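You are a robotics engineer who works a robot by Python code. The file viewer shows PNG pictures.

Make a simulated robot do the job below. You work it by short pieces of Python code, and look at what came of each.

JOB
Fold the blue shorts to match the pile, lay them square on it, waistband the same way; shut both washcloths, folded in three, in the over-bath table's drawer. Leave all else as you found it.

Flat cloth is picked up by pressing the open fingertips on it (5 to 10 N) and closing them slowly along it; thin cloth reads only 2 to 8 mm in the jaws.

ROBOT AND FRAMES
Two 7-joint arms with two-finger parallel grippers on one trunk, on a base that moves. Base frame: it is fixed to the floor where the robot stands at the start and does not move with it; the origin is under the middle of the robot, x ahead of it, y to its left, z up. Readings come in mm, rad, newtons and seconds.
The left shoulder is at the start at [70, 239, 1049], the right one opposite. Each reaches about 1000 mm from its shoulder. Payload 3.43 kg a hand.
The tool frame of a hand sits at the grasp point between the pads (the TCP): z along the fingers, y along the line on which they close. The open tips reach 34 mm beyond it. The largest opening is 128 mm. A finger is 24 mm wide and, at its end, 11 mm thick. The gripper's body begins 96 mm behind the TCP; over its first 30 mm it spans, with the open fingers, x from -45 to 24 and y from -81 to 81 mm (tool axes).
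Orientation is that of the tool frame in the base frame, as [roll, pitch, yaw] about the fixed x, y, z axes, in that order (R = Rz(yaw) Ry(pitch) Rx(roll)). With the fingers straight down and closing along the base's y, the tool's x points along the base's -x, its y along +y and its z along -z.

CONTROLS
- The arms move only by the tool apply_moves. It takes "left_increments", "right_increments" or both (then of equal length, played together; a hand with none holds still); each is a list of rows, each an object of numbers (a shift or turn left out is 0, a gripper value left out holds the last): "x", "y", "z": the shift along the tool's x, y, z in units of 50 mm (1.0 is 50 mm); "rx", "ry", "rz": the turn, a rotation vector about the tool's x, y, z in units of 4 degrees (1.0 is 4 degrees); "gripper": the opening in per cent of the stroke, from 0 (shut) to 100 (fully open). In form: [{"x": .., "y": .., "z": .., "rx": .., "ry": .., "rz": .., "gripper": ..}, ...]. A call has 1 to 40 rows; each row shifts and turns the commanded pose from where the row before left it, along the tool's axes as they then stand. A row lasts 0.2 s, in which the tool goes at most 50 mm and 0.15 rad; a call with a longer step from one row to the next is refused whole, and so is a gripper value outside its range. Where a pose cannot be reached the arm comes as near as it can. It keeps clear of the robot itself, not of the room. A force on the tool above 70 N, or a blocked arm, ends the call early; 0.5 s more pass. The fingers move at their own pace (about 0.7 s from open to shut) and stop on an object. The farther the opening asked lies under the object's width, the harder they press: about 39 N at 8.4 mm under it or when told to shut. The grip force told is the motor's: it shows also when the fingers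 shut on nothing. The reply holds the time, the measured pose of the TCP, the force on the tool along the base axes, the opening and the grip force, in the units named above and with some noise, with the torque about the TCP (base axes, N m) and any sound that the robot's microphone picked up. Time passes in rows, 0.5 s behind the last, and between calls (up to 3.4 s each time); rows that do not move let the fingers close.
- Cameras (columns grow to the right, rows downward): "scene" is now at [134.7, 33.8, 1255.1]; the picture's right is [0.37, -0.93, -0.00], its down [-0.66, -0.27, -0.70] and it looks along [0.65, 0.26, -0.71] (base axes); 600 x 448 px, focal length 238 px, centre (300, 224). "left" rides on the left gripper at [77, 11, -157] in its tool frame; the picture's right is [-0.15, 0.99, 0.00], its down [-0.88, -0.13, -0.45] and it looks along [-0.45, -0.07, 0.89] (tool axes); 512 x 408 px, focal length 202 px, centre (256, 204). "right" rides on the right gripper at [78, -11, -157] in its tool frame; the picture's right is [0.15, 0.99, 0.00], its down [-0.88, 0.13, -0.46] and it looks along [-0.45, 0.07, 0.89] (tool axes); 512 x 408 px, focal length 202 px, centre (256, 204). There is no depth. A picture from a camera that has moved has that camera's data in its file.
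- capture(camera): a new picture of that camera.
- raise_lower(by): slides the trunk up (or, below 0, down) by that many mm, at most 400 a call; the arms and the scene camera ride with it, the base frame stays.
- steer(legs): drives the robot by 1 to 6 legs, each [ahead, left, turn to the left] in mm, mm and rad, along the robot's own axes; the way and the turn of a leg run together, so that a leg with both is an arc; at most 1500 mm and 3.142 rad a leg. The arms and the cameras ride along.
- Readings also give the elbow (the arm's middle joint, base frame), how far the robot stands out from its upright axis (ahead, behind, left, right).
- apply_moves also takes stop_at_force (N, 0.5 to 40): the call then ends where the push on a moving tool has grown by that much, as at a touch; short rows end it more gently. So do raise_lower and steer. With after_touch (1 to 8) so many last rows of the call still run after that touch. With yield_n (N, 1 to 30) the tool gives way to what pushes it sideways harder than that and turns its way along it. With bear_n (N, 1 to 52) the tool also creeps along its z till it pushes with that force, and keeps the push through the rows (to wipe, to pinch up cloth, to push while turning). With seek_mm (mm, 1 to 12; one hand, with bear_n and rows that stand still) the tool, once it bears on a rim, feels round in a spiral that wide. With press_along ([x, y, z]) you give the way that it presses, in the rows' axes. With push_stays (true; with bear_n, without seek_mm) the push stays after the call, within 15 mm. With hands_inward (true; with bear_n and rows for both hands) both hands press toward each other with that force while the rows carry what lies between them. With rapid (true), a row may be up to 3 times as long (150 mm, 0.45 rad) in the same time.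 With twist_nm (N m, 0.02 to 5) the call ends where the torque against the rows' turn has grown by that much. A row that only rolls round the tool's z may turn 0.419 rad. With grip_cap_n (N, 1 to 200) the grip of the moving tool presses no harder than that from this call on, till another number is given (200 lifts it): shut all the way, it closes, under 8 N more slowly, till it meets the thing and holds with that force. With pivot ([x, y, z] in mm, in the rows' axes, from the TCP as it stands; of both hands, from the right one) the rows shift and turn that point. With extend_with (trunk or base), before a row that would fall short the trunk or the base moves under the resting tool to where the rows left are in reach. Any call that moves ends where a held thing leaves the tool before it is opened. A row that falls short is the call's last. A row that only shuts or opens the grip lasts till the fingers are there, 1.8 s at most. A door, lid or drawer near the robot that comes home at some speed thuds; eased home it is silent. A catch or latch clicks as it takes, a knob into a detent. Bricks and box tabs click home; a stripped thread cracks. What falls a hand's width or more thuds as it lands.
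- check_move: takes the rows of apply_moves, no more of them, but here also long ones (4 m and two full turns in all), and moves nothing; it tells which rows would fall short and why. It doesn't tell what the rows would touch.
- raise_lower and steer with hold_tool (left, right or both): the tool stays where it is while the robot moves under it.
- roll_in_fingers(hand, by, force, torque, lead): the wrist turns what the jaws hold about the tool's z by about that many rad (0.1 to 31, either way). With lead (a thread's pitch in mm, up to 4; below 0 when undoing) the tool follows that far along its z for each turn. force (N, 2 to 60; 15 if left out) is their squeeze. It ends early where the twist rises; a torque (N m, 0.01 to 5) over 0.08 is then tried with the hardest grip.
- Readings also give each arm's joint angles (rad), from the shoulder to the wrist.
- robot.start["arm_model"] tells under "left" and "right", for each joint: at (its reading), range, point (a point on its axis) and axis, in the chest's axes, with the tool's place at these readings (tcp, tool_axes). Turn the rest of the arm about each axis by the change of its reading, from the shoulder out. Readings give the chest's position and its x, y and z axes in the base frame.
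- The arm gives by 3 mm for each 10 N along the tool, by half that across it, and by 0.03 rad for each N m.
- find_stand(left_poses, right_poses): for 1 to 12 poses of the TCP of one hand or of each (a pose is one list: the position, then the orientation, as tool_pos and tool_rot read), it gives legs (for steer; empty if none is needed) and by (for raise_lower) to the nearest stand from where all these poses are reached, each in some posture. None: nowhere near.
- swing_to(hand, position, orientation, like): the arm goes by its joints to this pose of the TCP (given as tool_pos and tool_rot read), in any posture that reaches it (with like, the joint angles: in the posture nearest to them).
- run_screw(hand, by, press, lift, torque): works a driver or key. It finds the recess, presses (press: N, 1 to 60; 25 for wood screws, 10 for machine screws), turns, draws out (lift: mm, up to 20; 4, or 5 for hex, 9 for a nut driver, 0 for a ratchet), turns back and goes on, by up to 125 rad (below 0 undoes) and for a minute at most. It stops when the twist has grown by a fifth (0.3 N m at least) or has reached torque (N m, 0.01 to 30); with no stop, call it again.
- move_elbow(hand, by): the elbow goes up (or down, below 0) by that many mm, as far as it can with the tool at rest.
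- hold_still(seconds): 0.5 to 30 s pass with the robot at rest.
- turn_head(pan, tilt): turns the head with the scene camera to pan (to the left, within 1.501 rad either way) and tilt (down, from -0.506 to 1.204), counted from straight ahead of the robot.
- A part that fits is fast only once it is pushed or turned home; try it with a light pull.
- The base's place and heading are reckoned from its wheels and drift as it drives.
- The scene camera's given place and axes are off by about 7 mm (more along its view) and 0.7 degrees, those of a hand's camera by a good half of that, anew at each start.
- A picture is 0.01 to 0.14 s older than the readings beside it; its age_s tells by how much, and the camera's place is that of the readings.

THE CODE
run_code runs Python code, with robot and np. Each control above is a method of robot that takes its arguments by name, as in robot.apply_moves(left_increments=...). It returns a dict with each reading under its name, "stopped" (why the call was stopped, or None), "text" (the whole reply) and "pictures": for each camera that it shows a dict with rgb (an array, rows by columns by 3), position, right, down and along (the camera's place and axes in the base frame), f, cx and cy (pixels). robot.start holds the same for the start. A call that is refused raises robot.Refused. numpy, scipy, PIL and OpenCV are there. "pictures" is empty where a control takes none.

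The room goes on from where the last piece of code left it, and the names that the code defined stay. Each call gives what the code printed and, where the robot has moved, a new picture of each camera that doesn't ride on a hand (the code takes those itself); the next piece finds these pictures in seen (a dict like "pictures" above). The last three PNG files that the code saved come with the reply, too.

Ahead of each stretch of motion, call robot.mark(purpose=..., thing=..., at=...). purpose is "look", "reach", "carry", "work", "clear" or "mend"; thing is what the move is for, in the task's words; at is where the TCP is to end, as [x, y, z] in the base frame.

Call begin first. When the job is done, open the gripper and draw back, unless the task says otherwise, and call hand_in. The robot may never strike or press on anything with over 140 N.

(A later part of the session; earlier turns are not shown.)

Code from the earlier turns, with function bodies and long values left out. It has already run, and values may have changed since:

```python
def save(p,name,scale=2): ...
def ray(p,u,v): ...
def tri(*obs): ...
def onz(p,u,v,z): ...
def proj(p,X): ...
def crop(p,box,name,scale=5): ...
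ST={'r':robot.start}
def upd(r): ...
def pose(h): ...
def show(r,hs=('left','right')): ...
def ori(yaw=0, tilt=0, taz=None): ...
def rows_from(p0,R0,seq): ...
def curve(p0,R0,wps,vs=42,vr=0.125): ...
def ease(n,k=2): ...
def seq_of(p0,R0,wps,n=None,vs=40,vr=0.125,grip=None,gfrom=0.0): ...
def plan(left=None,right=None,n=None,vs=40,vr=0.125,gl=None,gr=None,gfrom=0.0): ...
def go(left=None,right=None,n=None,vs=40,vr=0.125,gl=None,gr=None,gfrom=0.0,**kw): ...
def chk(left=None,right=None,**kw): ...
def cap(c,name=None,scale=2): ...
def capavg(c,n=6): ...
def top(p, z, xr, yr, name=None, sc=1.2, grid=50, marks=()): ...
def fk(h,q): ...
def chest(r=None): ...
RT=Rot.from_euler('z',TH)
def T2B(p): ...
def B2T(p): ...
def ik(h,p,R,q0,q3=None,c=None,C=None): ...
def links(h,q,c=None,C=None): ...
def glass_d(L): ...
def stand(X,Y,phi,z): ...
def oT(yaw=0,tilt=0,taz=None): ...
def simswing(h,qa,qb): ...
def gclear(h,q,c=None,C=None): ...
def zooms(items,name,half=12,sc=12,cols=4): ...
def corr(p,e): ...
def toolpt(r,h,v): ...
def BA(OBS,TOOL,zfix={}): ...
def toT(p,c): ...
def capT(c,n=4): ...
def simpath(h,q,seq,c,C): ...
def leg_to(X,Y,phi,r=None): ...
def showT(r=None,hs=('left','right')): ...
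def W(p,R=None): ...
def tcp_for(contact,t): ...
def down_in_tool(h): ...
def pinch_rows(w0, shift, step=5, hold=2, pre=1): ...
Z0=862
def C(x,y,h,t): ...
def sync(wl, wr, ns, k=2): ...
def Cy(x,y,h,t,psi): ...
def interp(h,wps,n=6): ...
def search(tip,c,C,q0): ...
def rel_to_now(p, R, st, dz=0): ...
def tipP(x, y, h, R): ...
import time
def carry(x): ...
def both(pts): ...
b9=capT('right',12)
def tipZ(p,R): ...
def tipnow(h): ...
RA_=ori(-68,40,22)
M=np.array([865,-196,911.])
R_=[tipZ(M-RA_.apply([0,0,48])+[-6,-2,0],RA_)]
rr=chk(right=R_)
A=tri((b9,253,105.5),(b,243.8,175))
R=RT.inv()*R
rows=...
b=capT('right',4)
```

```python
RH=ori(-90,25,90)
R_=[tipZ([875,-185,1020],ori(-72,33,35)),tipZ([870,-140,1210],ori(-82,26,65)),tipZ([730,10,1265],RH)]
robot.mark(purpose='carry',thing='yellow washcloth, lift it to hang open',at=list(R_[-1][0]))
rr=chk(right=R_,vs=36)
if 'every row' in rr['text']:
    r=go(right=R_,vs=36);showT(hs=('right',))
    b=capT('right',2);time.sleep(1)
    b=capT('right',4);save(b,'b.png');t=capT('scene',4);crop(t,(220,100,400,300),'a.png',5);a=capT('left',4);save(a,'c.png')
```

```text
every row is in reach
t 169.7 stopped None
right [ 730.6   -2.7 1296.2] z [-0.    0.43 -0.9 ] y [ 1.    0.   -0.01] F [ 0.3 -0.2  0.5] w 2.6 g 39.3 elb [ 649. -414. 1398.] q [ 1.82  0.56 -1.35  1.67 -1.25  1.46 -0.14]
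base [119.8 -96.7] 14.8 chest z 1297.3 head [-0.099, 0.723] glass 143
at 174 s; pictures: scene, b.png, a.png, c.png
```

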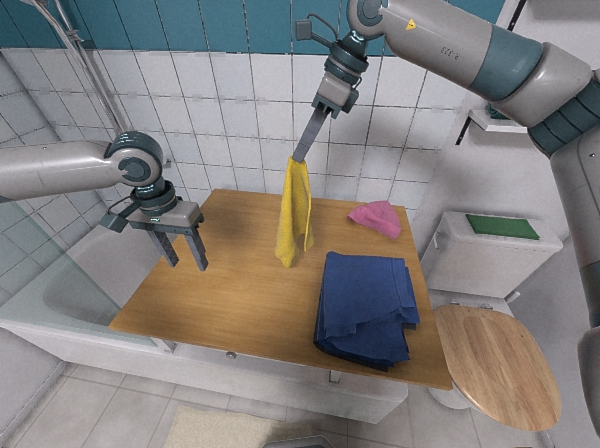

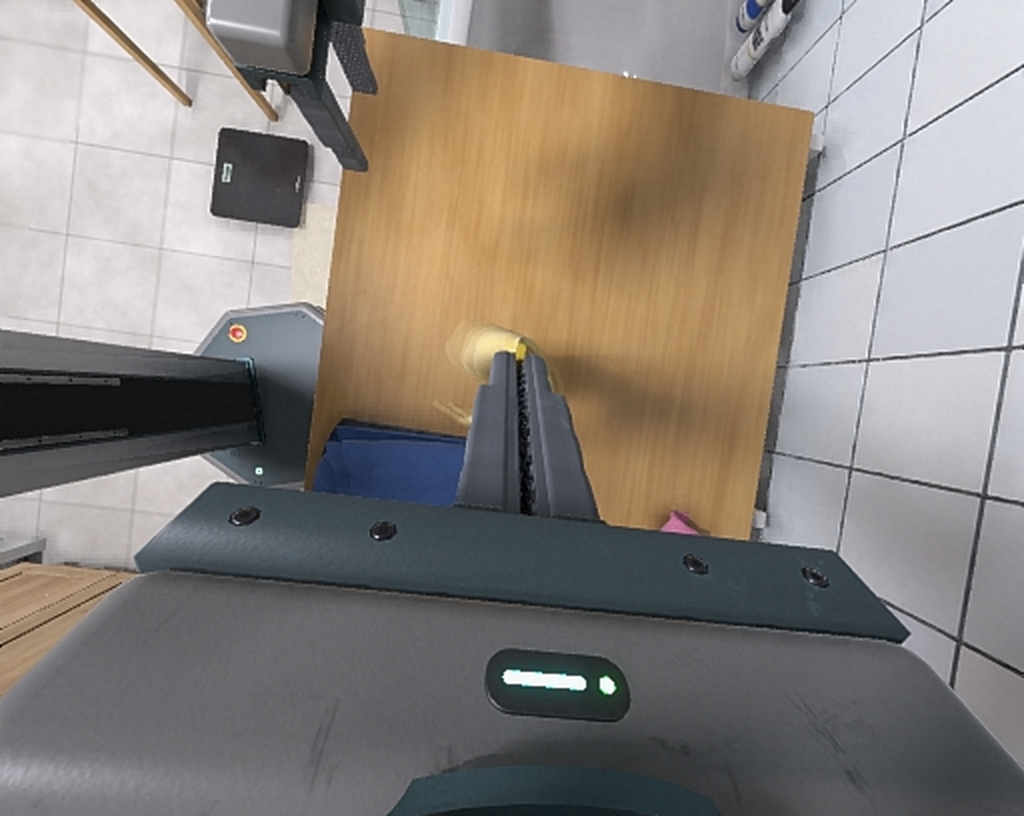

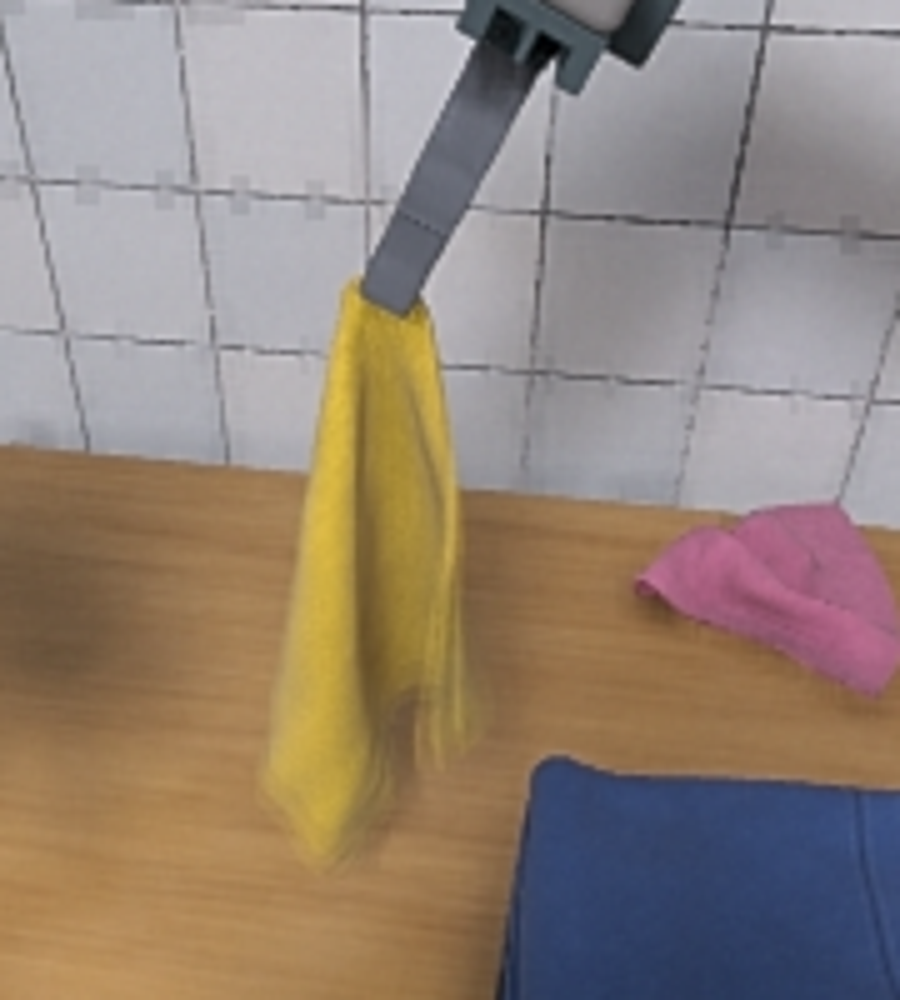

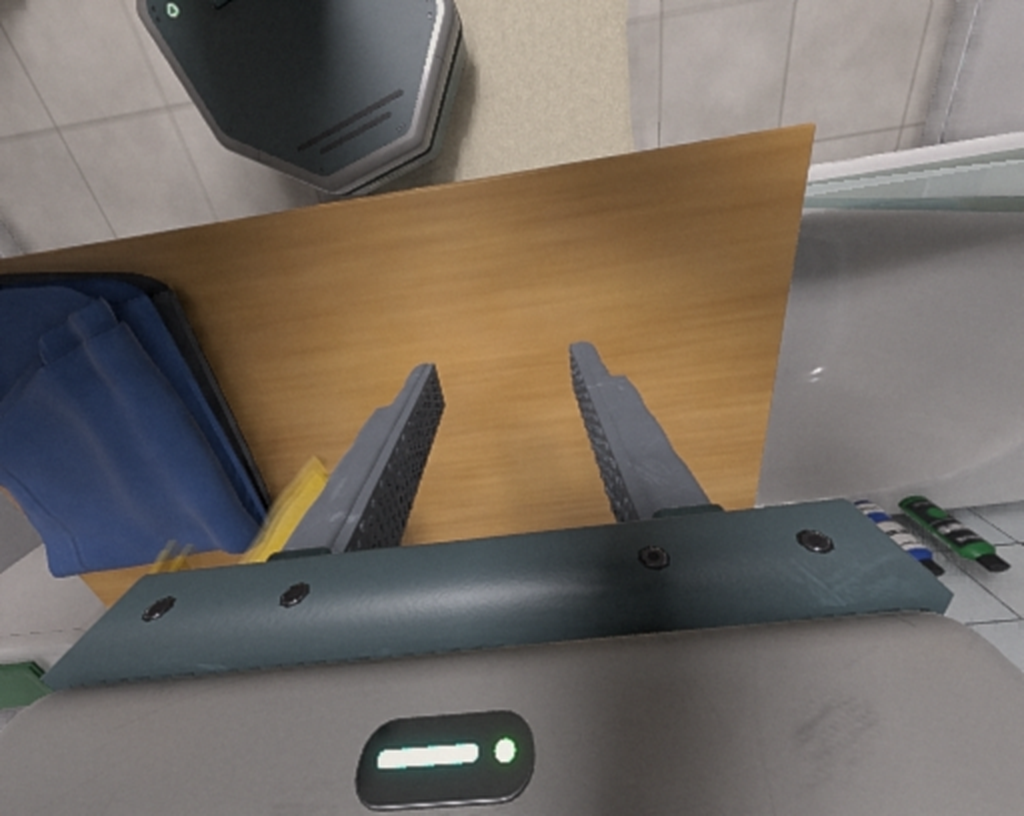

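```python
RL=ori(-48,85)
L_=[tipZ([590,160,1075],RL)]
ql=np.array(ST['r']['left_joint angles'])
o=simpath('left',ql,interp('left',L_,12),*chest());print(o[-1][0].round(2),B2T(links('left',o[-1][0])[1]),min(glass_d(links('left',x[0])) for x in o))
robot.mark(purpose='reach',thing='yellow washcloth, second corner',at=list(L_[-1][0]))
rr=chk(left=L_,vr=0.135)
if 'every row' in rr['text']:
    r=go(left=L_,vr=0.135,gl=50/1.28);showT(hs=('left',))
    a=capT('left',1);t=capT('scene',1);b=capT('right',1);save(a,'a.png');crop(t,(220,100,400,300),'c.png',5);crop(b,(180,130,330,260),'b.png',6)
```

```text
[ 0.77  1.22 -1.26  2.22  0.4   0.13  0.68] [ 151.3  562.8 1177.2] 152
every row is in reach
t 179.0 stopped None
left [ 567.4  184.2 1078.2] z [ 0.67 -0.74 -0.08] y [0.74 0.67 0.  ] F [7.3 1.8 1. ] w 49.7 g 0.0 elb [ 150.  563. 1178.] q [ 0.77  1.22 -1.26  2.23  0.45  0.13  0.62]
base [119.8 -96.7] 14.8 chest z 1298.5 head [-0.099, 0.723] glass 202
at 179 s; pictures: scene, a.png, c.png, b.png
```

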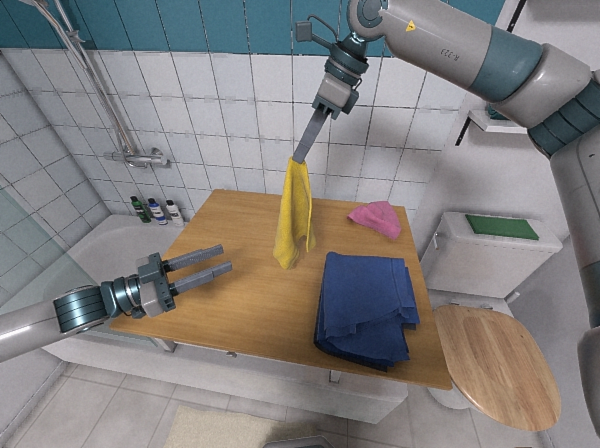

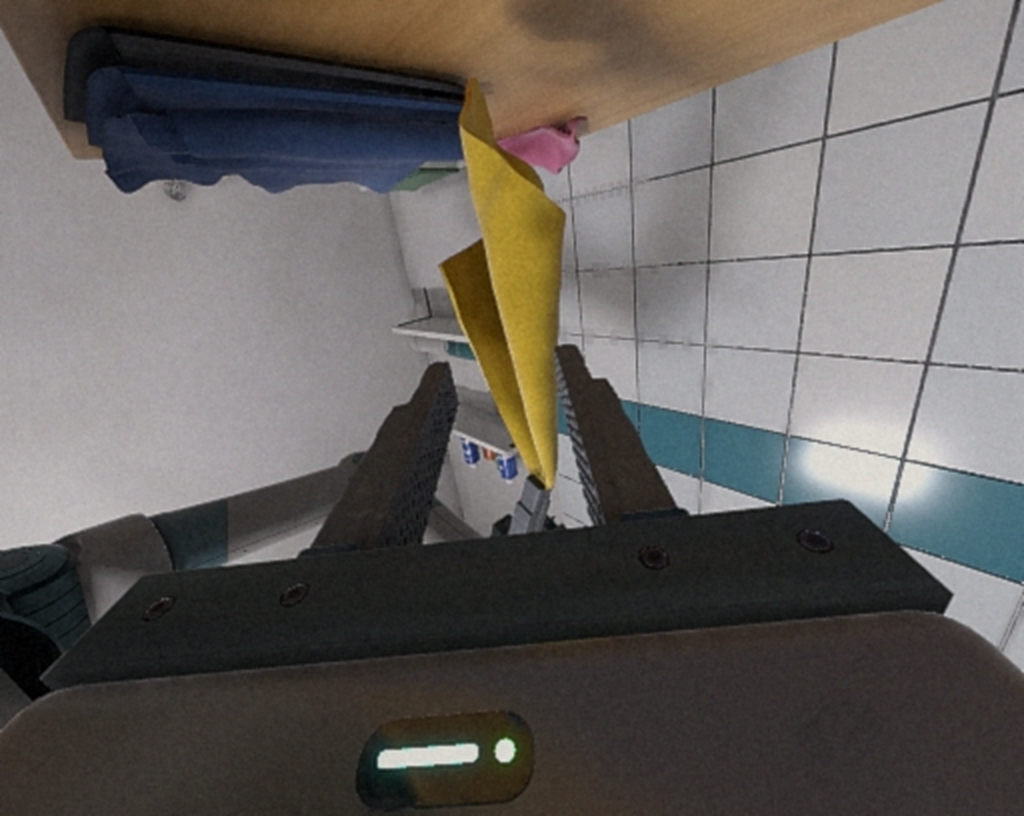

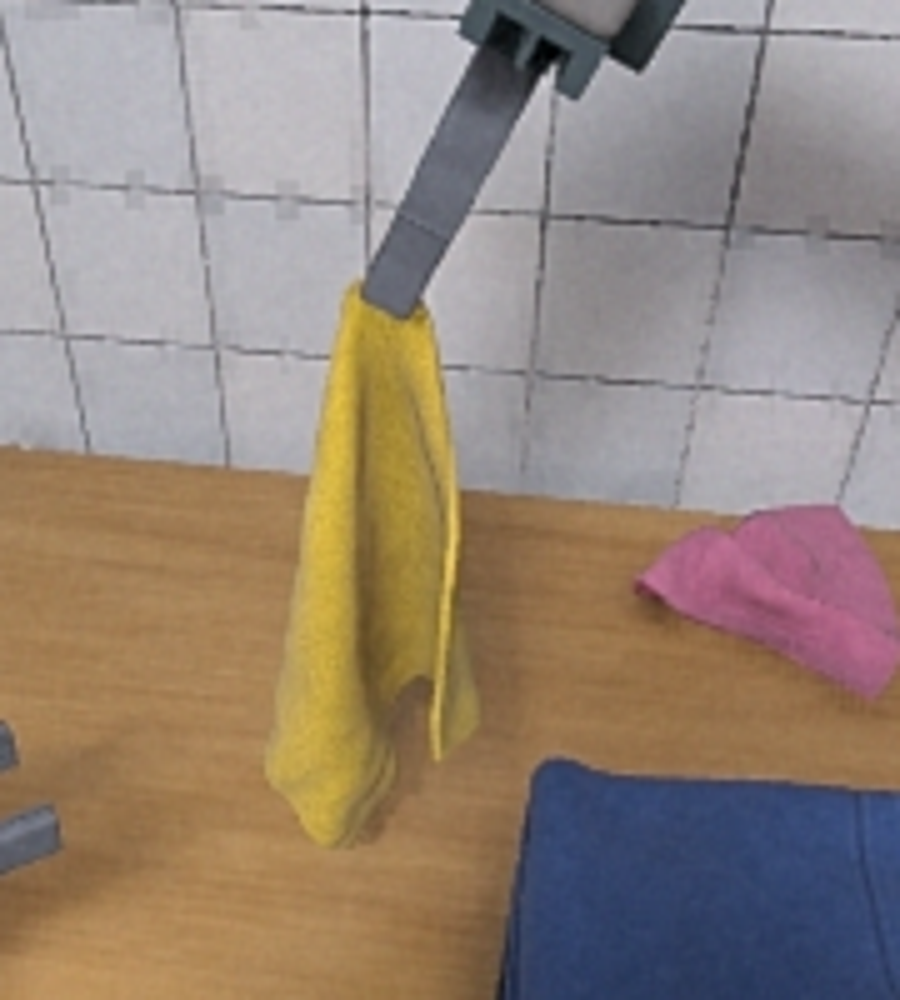

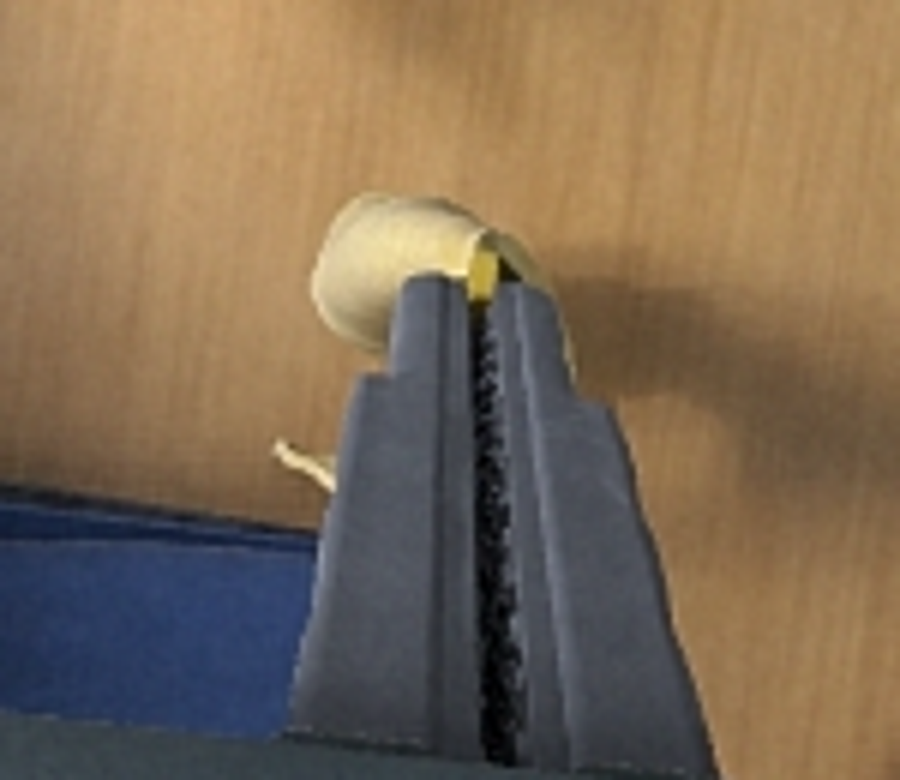

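```python
r=upd(robot.hold_still(seconds=2))
a=capT('left',1);t=capT('scene',1);b=capT('right',1)
zooms([(a,220,132.5),(t,307.5,252),(b,226,204),(a,241,119.5),(t,315.5,243),(a,236,39)],'a.png',half=20,sc=9,cols=3)
print(tri((a,220,132.5),(t,307.5,252),(b,226,204)),tipnow('right'))
print('C',tri((a,236,39),(t,290,268)))
```

```text
(array([ 678.2,  -23.3, 1026.3]), [2.7, 1.2, 2.4]) [ 730.4   11.4 1265.3]
C (array([703.1,  33.1, 905.6]), [4.7, 4.7])
at 182 s; pictures: scene, a.png
```

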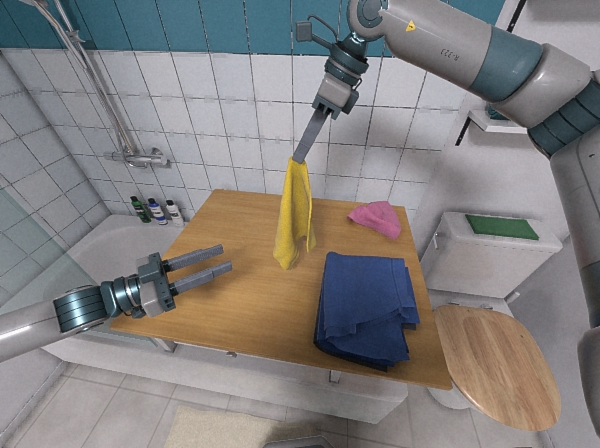

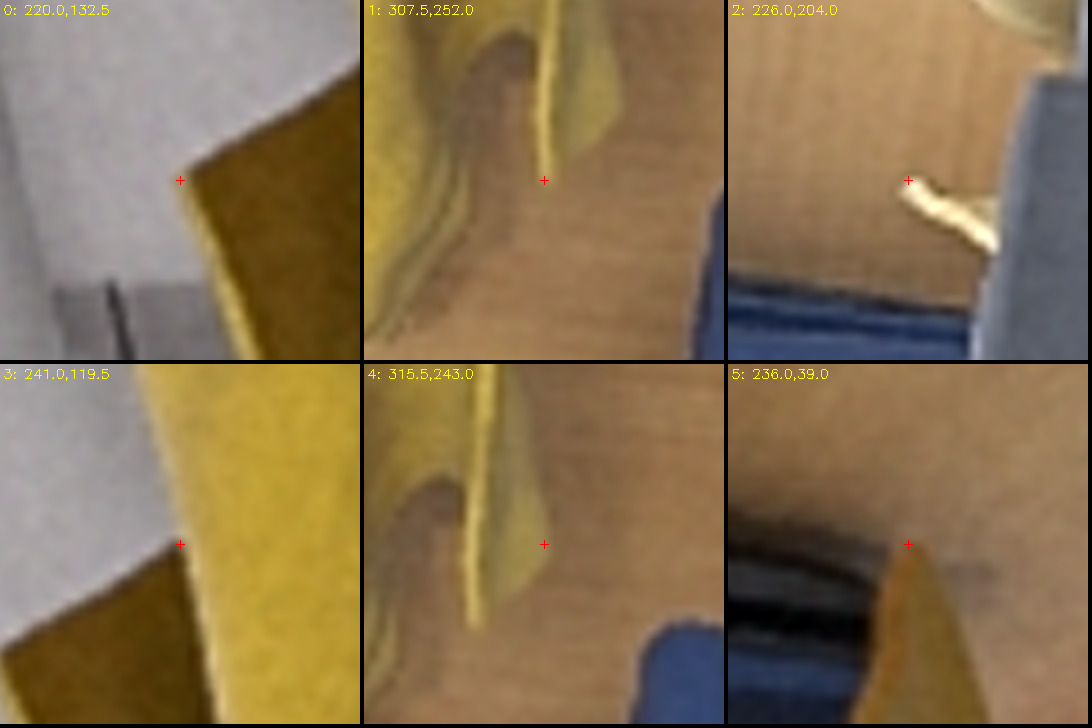

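```python
print('bulge',onz(b,243,175,1030),onz(b,232,177,1030),onz(b,243,188,1030))
RL=ori(-25,88);D=np.array([678,-23,1026.]);dv=np.array([np.cos(np.radians(-25)),np.sin(np.radians(-25)),0]);M=D+24*dv+[0,0,9]
L_=[tipZ(M-95*dv+[0,25,8],ori(-30,87)),tipZ(M-55*dv,RL)]
rr=chk(left=L_,vs=32)
if 'every row' in rr['text']:
    r=go(left=L_,gl=36/1.28,vs=32);showT(hs=('left',))
    a=capT('left',1);t=capT('scene',1);b=capT('right',1);crop(a,(156,60,356,260),'a.png',5);crop(t,(240,190,360,300),'c.png',8);crop(b,(150,130,330,260),'b.png',6)
```

```text
bulge [ 709.5   44.2 1030. ] [ 686.5   36.7 1030. ] [ 713.    16.3 1030. ]
every row is in reach
t 184.7 stopped None
left [ 619.     4.7 1035.6] z [ 0.9  -0.42 -0.04] y [0.43 0.91 0.  ] F [6.6 2.6 1.1] w 35.5 g 0.1 elb [171. 302. 900.] q [ 0.15  0.37 -0.78  2.31 -0.1  -0.65  0.45]
base [119.8 -96.7] 14.8 chest z 1298.4 head [-0.099, 0.723] glass 397
at 185 s; pictures: scene, a.png, c.png, b.png
```

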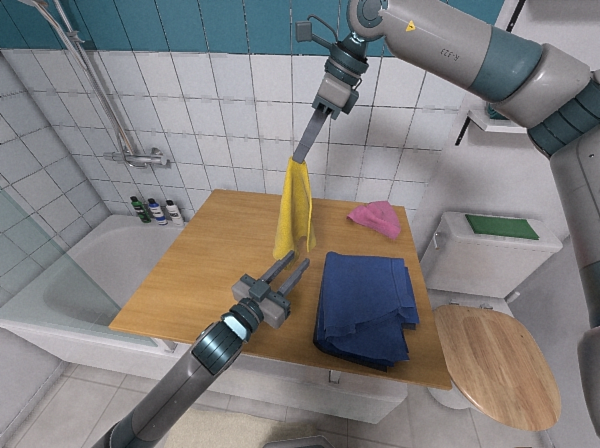

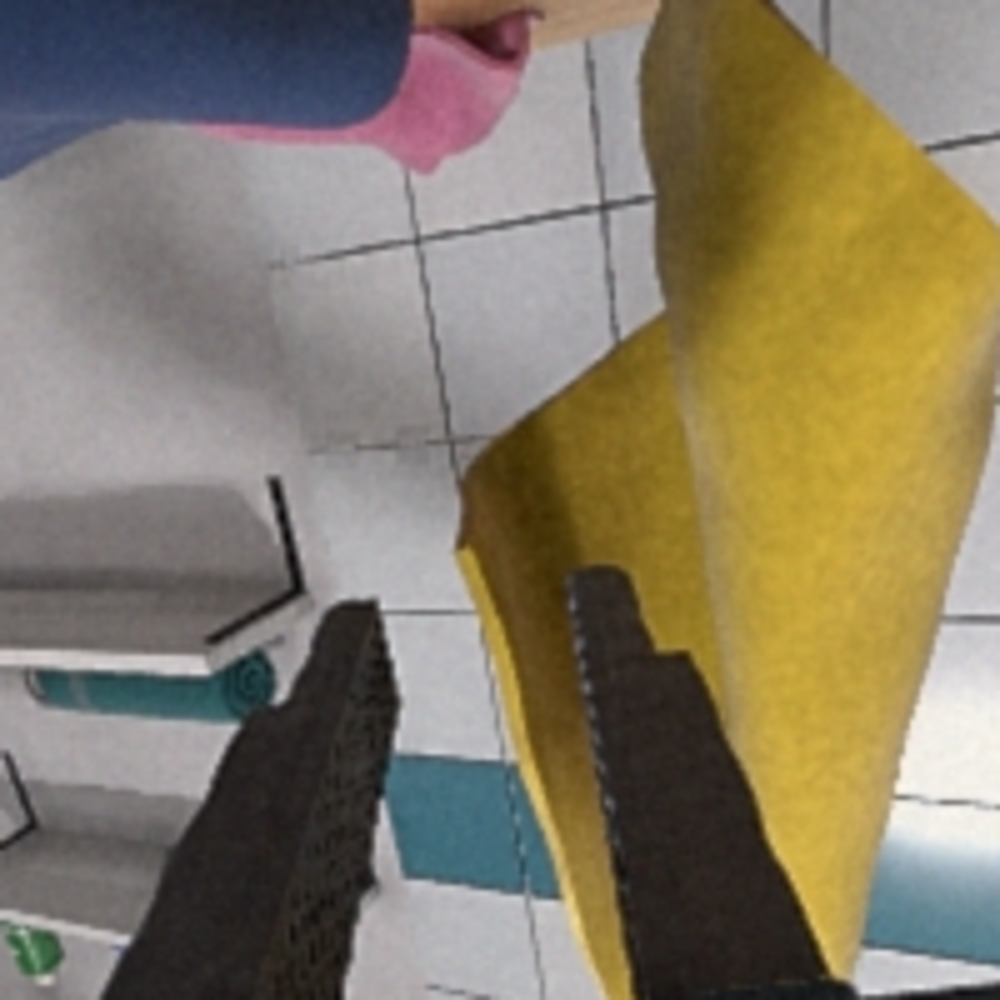

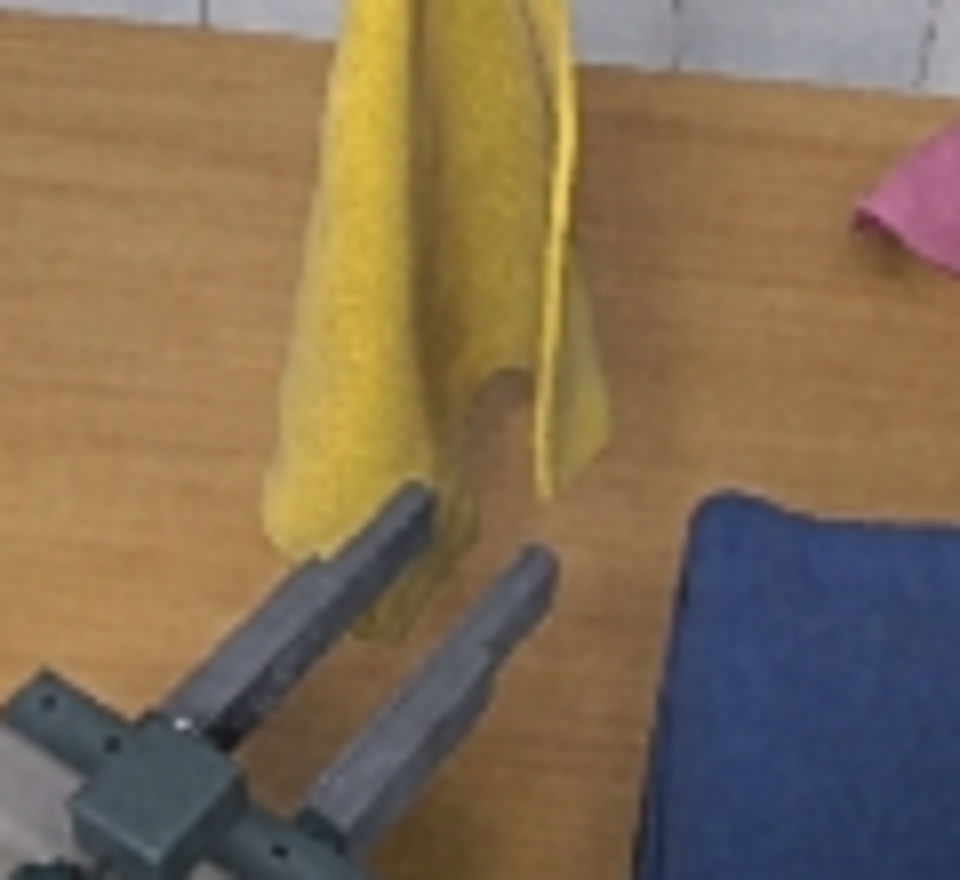

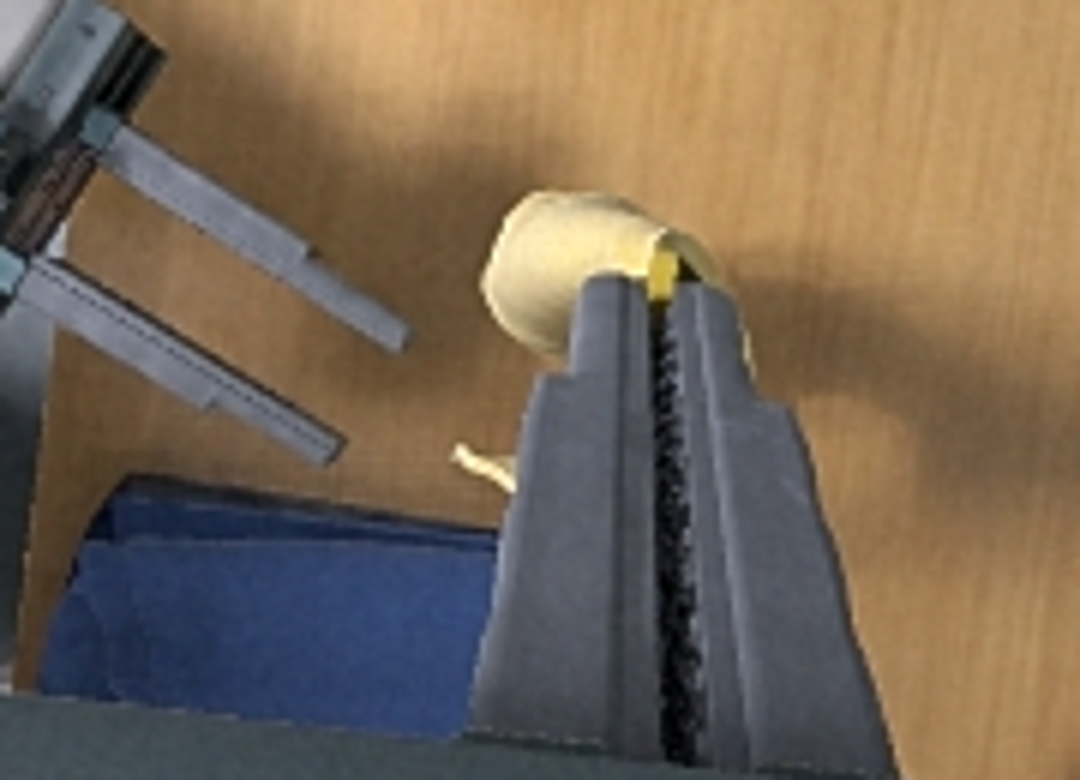

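```python
D=tri((a,247.6,170),(t,308.1,252.2),(b,226,204.7));print(D)
R=RT.inv()*pose('left')[1];dl=R.inv().apply(D[0]-tipnow('left'));print(dl)
d=np.array([dl[0]-8,dl[1],dl[2]+24])
if np.linalg.norm(d)<75:
    rows=[{k:float(v*f/50) for k,v in zip('xyz',d)} for f in(.15,.27,.27,.2,.11)]+[{}]+[{'gripper':w/1.28} for w in(24,13,0)]+[{},{}]
    r=upd(robot.apply_moves(left_increments=rows));showT(hs=('left',))
    a=capT('left',1);t=capT('scene',1);crop(a,(156,60,356,260),'a.png',4);crop(t,(240,190,360,300),'c.png',8)
```

```text
(array([ 678.8,  -26.7, 1026.3]), [3.1, 1.9, 2.5])
[ 6.65827703 -2.98852428 33.72456182]
t 192.6 stopped None
left [ 670.1  -22.8 1035.1] z [ 0.9  -0.43 -0.04] y [0.43 0.9  0.  ] F [6.8 2.5 0.9] w 4.3 g 4.1 elb [221. 274. 899.] q [ 0.25  0.27 -0.8   2.17 -0.09 -0.65  0.44]
base [119.8 -96.7] 14.8 chest z 1298.4 head [-0.099, 0.723] glass 386
at 193 s; pictures: scene, a.png, c.png
```

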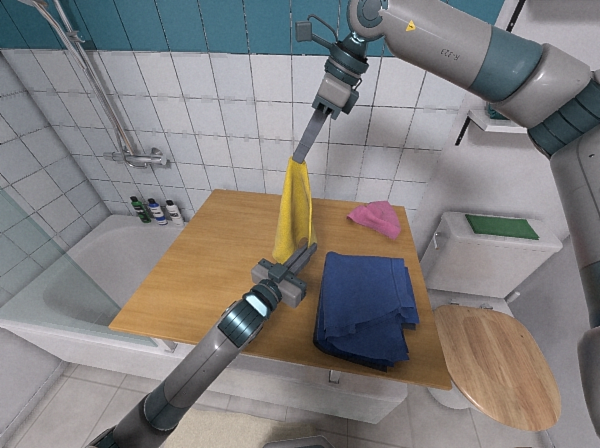

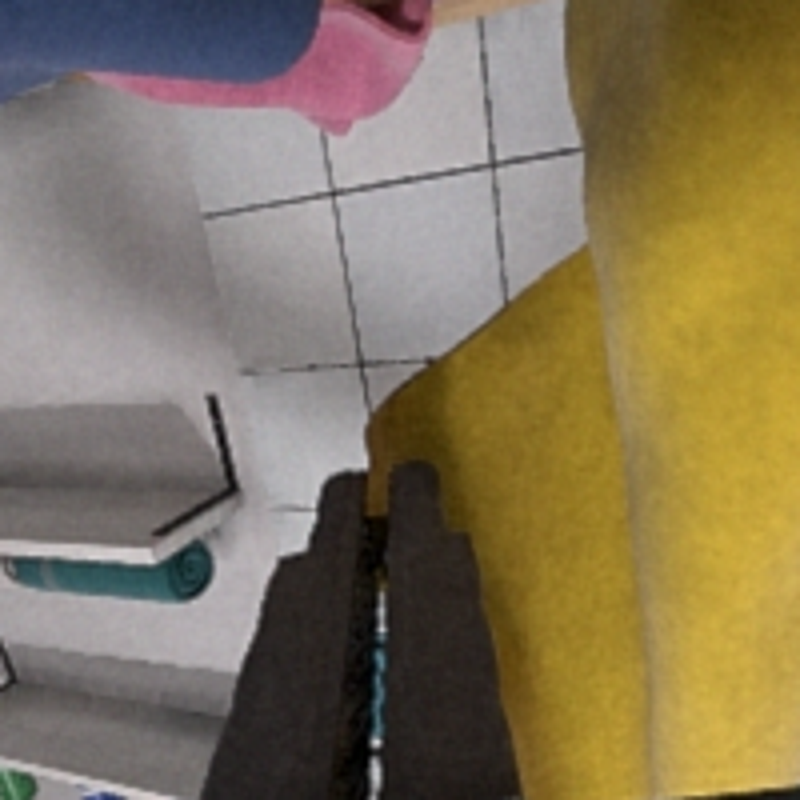

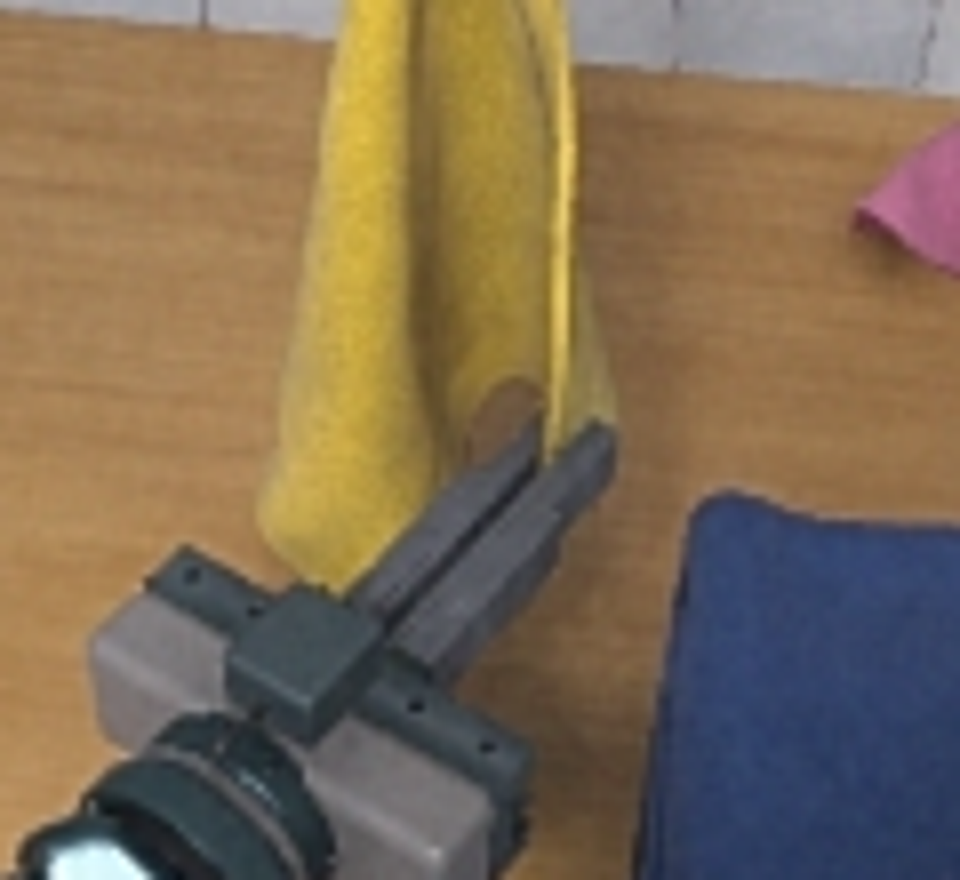

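```python
def orR(yaw,t): return ori(yaw,t,yaw+360) if False else ori(yaw,t,yaw)
Lw=[tipZ([648,55,1080],ori(-45,70)),tipZ([668,185,1150],ori(-72,42)),tipZ([720,243,1165],ori(-90,15))]
Rw=[tipZ([735,2,1262],ori(-135,25,95)),tipZ([735,5,1230],ori(-188,27,105)),tipZ([720,8,1165],ori(-235,28,115))]
RLf=ori(-90,15);RRf=ori(-235,28,115)
def pair(x,h,yl=243,yr=8,dl=0): return tipZ([x+dl,yl,Z0+h],RLf),tipZ([x,yr,Z0+h],RRf)
ql=np.array(ST['r']['left_joint angles']);qr=np.array(ST['r']['right_joint angles'])
rest=[pair(*v) for v in((640,165),(500,75),(565,10))]
for st in((120,-97,15),(40,-60,10)):
  c2,C2=stand(*st,1298)
  for h,q,w,i in(('left',ql,Lw,0),('right',qr,Rw,1)):
    o=simpath(h,q,interp(h,w+[x[i] for x in rest]),c2,C2)
    for k in(17,23,29,35): print(st,h,o[k][0].round(2),B2T(links(h,o[k][0],c2,C2)[1]).round(),glass_d(links(h,o[k][0],c2,C2)))
print(robot.check_move(**sync(Lw+[x[0] for x in rest],Rw+[x[1] for x in rest],[6.5,7,6.5,4,4,3]))['text'])
```

```text
(120, -97, 15) left [ 1.6   0.59 -1.27  1.39  1.77 -1.75 -0.97] [ 429.  450. 1322.] 106
(120, -97, 15) left [ 1.38  0.78 -1.32  1.76  1.66 -1.54 -0.86] [ 363.  502. 1245.] 108
(120, -97, 15) left [ 1.18  1.02 -1.38  2.17  1.5  -1.36 -0.73] [ 257.  548. 1210.] 168
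(120, -97, 15) left [ 1.12  0.89 -1.42  1.91  1.44 -1.3  -0.85] [ 302.  521. 1175.] 140
(120, -97, 15) right [ 1.85  0.59 -1.72  1.63 -1.    1.21  2.19] [ 650. -422. 1397.] 566
(120, -97, 15) right [ 1.71  0.62 -1.86  1.94 -1.27  0.91  2.4 ] [ 656. -434. 1342.] 542
(120, -97, 15) right [ 1.59  0.55 -2.    2.28 -1.86  0.75  3.  ] [ 666. -404. 1292.] 529
(120, -97, 15) right [ 1.52  0.55 -2.07  2.03 -1.73  0.65  2.7 ] [ 664. -405. 1263.] 531
(40, -60, 10) left [ 1.62  0.5  -1.28  1.15  1.72 -1.75 -1.05] [ 418.  428. 1327.] 126
(40, -60, 10) left [ 1.39  0.7  -1.31  1.58  1.64 -1.55 -0.89] [ 358.  495. 1245.] 113
(40, -60, 10) left [ 1.19  0.94 -1.36  2.03  1.5  -1.37 -0.7 ] [ 263.  555. 1204.] 164
(40, -60, 10) left [ 1.14  0.81 -1.4   1.76  1.45 -1.31 -0.84] [ 301.  521. 1171.] 140
(40, -60, 10) right [ 1.79  0.44 -1.69  1.25 -0.95  1.36  1.91] [ 560. -368. 1382.] 566
(40, -60, 10) right [ 1.65  0.54 -1.79  1.63 -1.13  1.06  2.07] [ 557. -411. 1323.] 542
(40, -60, 10) right [ 1.59  0.57 -1.96  2.05 -1.51  0.77  2.51] [ 554. -424. 1294.] 529
(40, -60, 10) right [ 1.47  0.54 -1.95  1.78 -1.4   0.77  2.22] [ 556. -409. 1248.] 531
every row is in reach
at 193 s; pictures: scene
```

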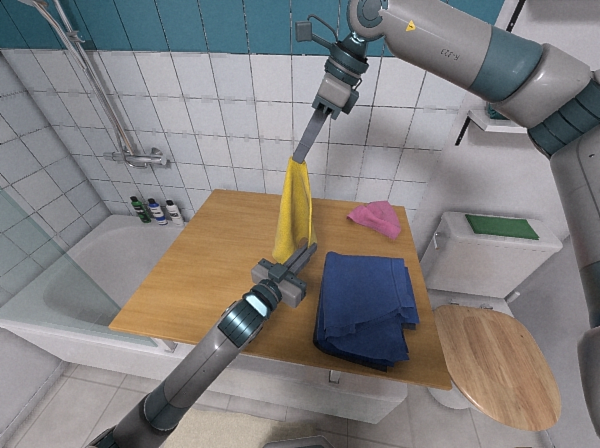

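```python
RRf=ori(-230,28,115);Rw[-1]=tipZ([720,8,1165],RRf)
robot.mark(purpose='work',thing='yellow washcloth, spread it between both hands',at=list(Lw[-1][0]))
r=upd(robot.apply_moves(**sync(Lw,Rw,[6.5,7,6.5])));showT()
r=upd(robot.hold_still(seconds=1))
t=capT('scene',1);crop(t,(170,120,370,300),'c.png',5);a=capT('left',1);b=capT('right',1);save(a,'a.png');save(b,'b.png')
```

```text
t 197.5 stopped None
left [ 717.5  253.1 1197.5] z [ 0.01 -0.26 -0.97] y [1.   0.01 0.01] F [ 1.1 -0.2 -0.4] w 2.6 g 38.5 elb [ 424.  457. 1318.] q [ 1.59  0.61 -1.24  1.44  1.76 -1.75 -0.94]
right [ 726.7   -6.6 1195.5] z [-0.19  0.43 -0.88] y [-0.78 -0.61 -0.12] F [0.1 0.4 1.2] w 2.6 g 38.8 elb [ 646. -425. 1399.] q [ 1.85  0.59 -1.71  1.65 -1.01  1.2   2.12]
base [119.8 -96.7] 14.8 chest z 1299.0 head [-0.099, 0.723] glass 103
at 200 s; pictures: scene, c.png, a.png, b.png
```

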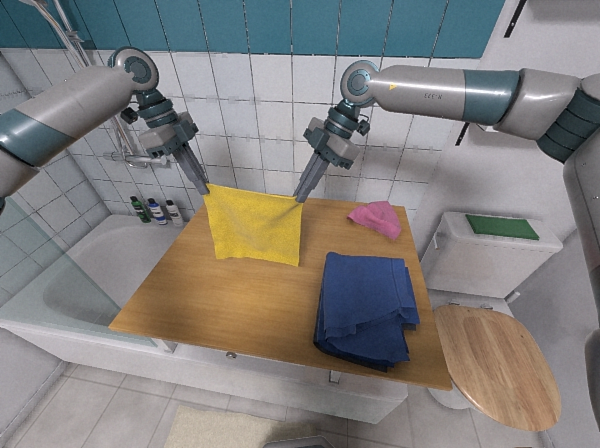

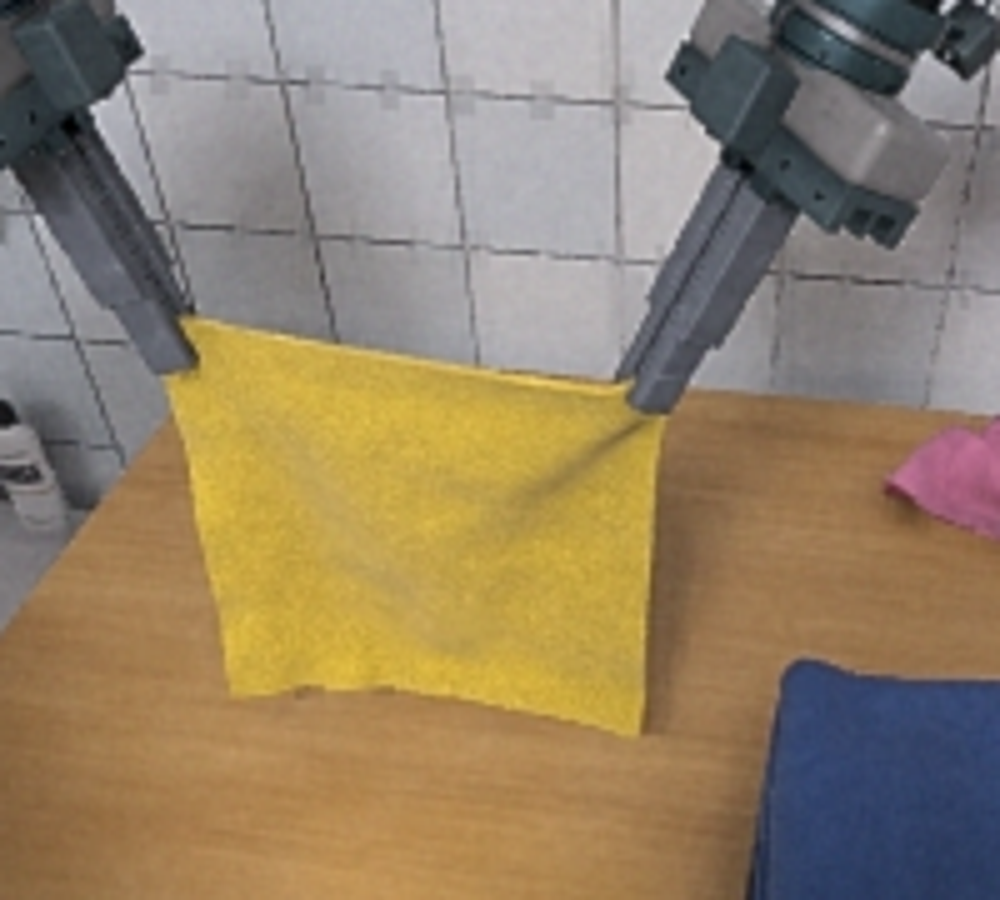

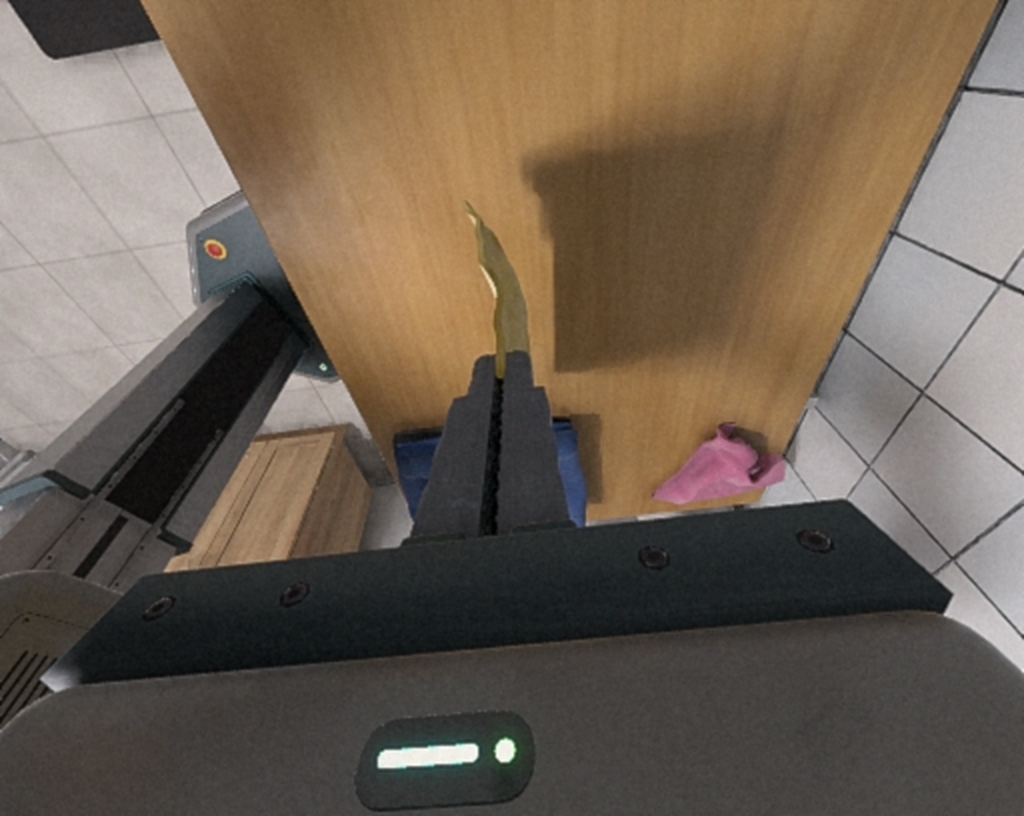

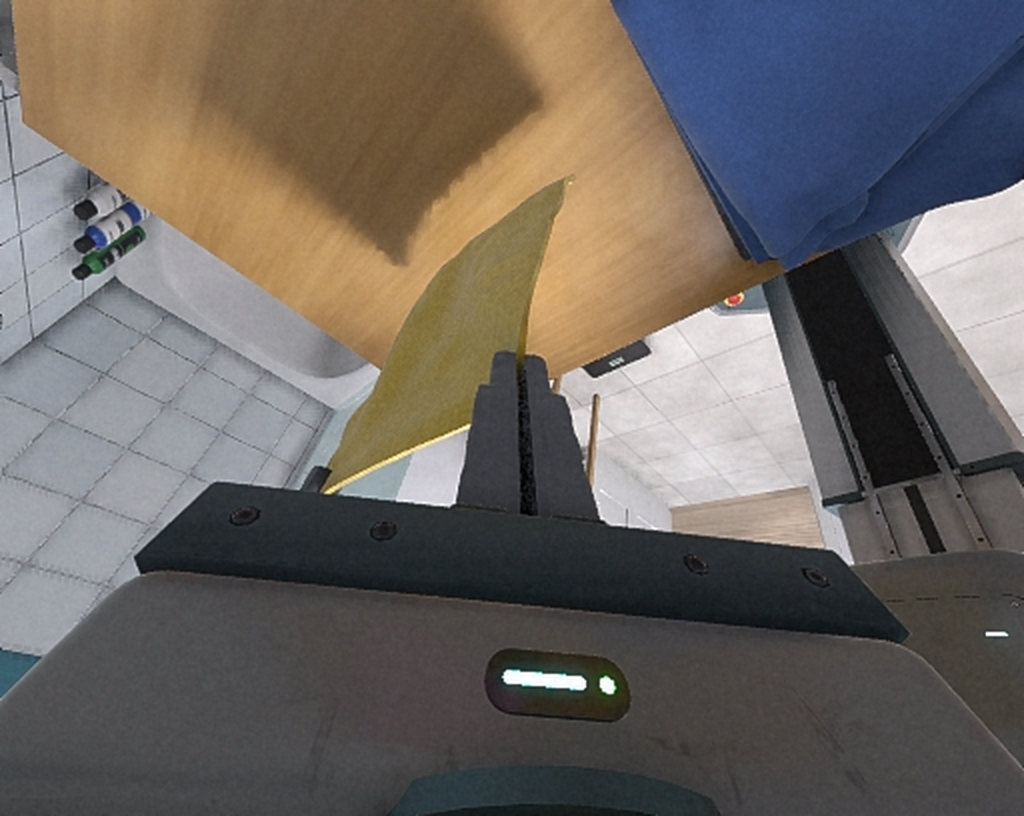

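```python
print('BL',tri((t,170+230/5,120+697/5),(a,233,100.5)),'BR',tri((t,170+640/5,120+737/5),(b,286.5,88.5)),tipnow('left'),tipnow('right'))
```

```text
BL (array([690.3, 266.6, 927.8]), [1.8, 1.8]) BR (array([707.7,  10.7, 917.7]), [2.1, 2.1]) [ 718.   244.3 1164.4] [ 720.2    8.1 1165.7]
at 200 s; pictures: none, as the robot has not moved
```

```python
pp=[pair(*v) for v in((765,256),(700,215),(620,152),(545,100),(492,74))]
robot.mark(purpose='work',thing='yellow washcloth, lay it flat',at=list(pp[-1][1][0]))
mv=sync([x[0] for x in pp],[x[1] for x in pp],[3,3,3.5,3.5,2.5]);rr=robot.check_move(**mv);print(rr['text'])
if 'every row' in rr['text']:
    r=upd(robot.apply_moves(**mv));showT()
    t=capT('scene',3);top(t,865,(430,800),(-80,330),'c.png',sc=2.5);a=capT('left',1);b=capT('right',1);save(a,'a.png');save(b,'b.png')
```

```text
every row is in reach
t 204.8 stopped None
left [491.4 253.  969.6] z [-0.   -0.26 -0.97] y [ 1.   -0.01 -0.  ] F [ 1.2 -0.5 -0.2] w 2.6 g 39.1 elb [ 249.  551. 1207.] q [ 1.16  1.04 -1.36  2.21  1.49 -1.37 -0.71]
right [498.8  -6.9 966. ] z [-0.2   0.42 -0.89] y [-0.78 -0.62 -0.12] F [0.8 0.6 1.5] w 2.6 g 39.2 elb [ 664. -402. 1290.] q [ 1.58  0.54 -2.    2.3  -1.89  0.77  2.96]
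base [119.8 -96.7] 14.8 chest z 1298.4 head [-0.099, 0.723] glass 174
at 205 s; pictures: scene, c.png, a.png, b.png
```

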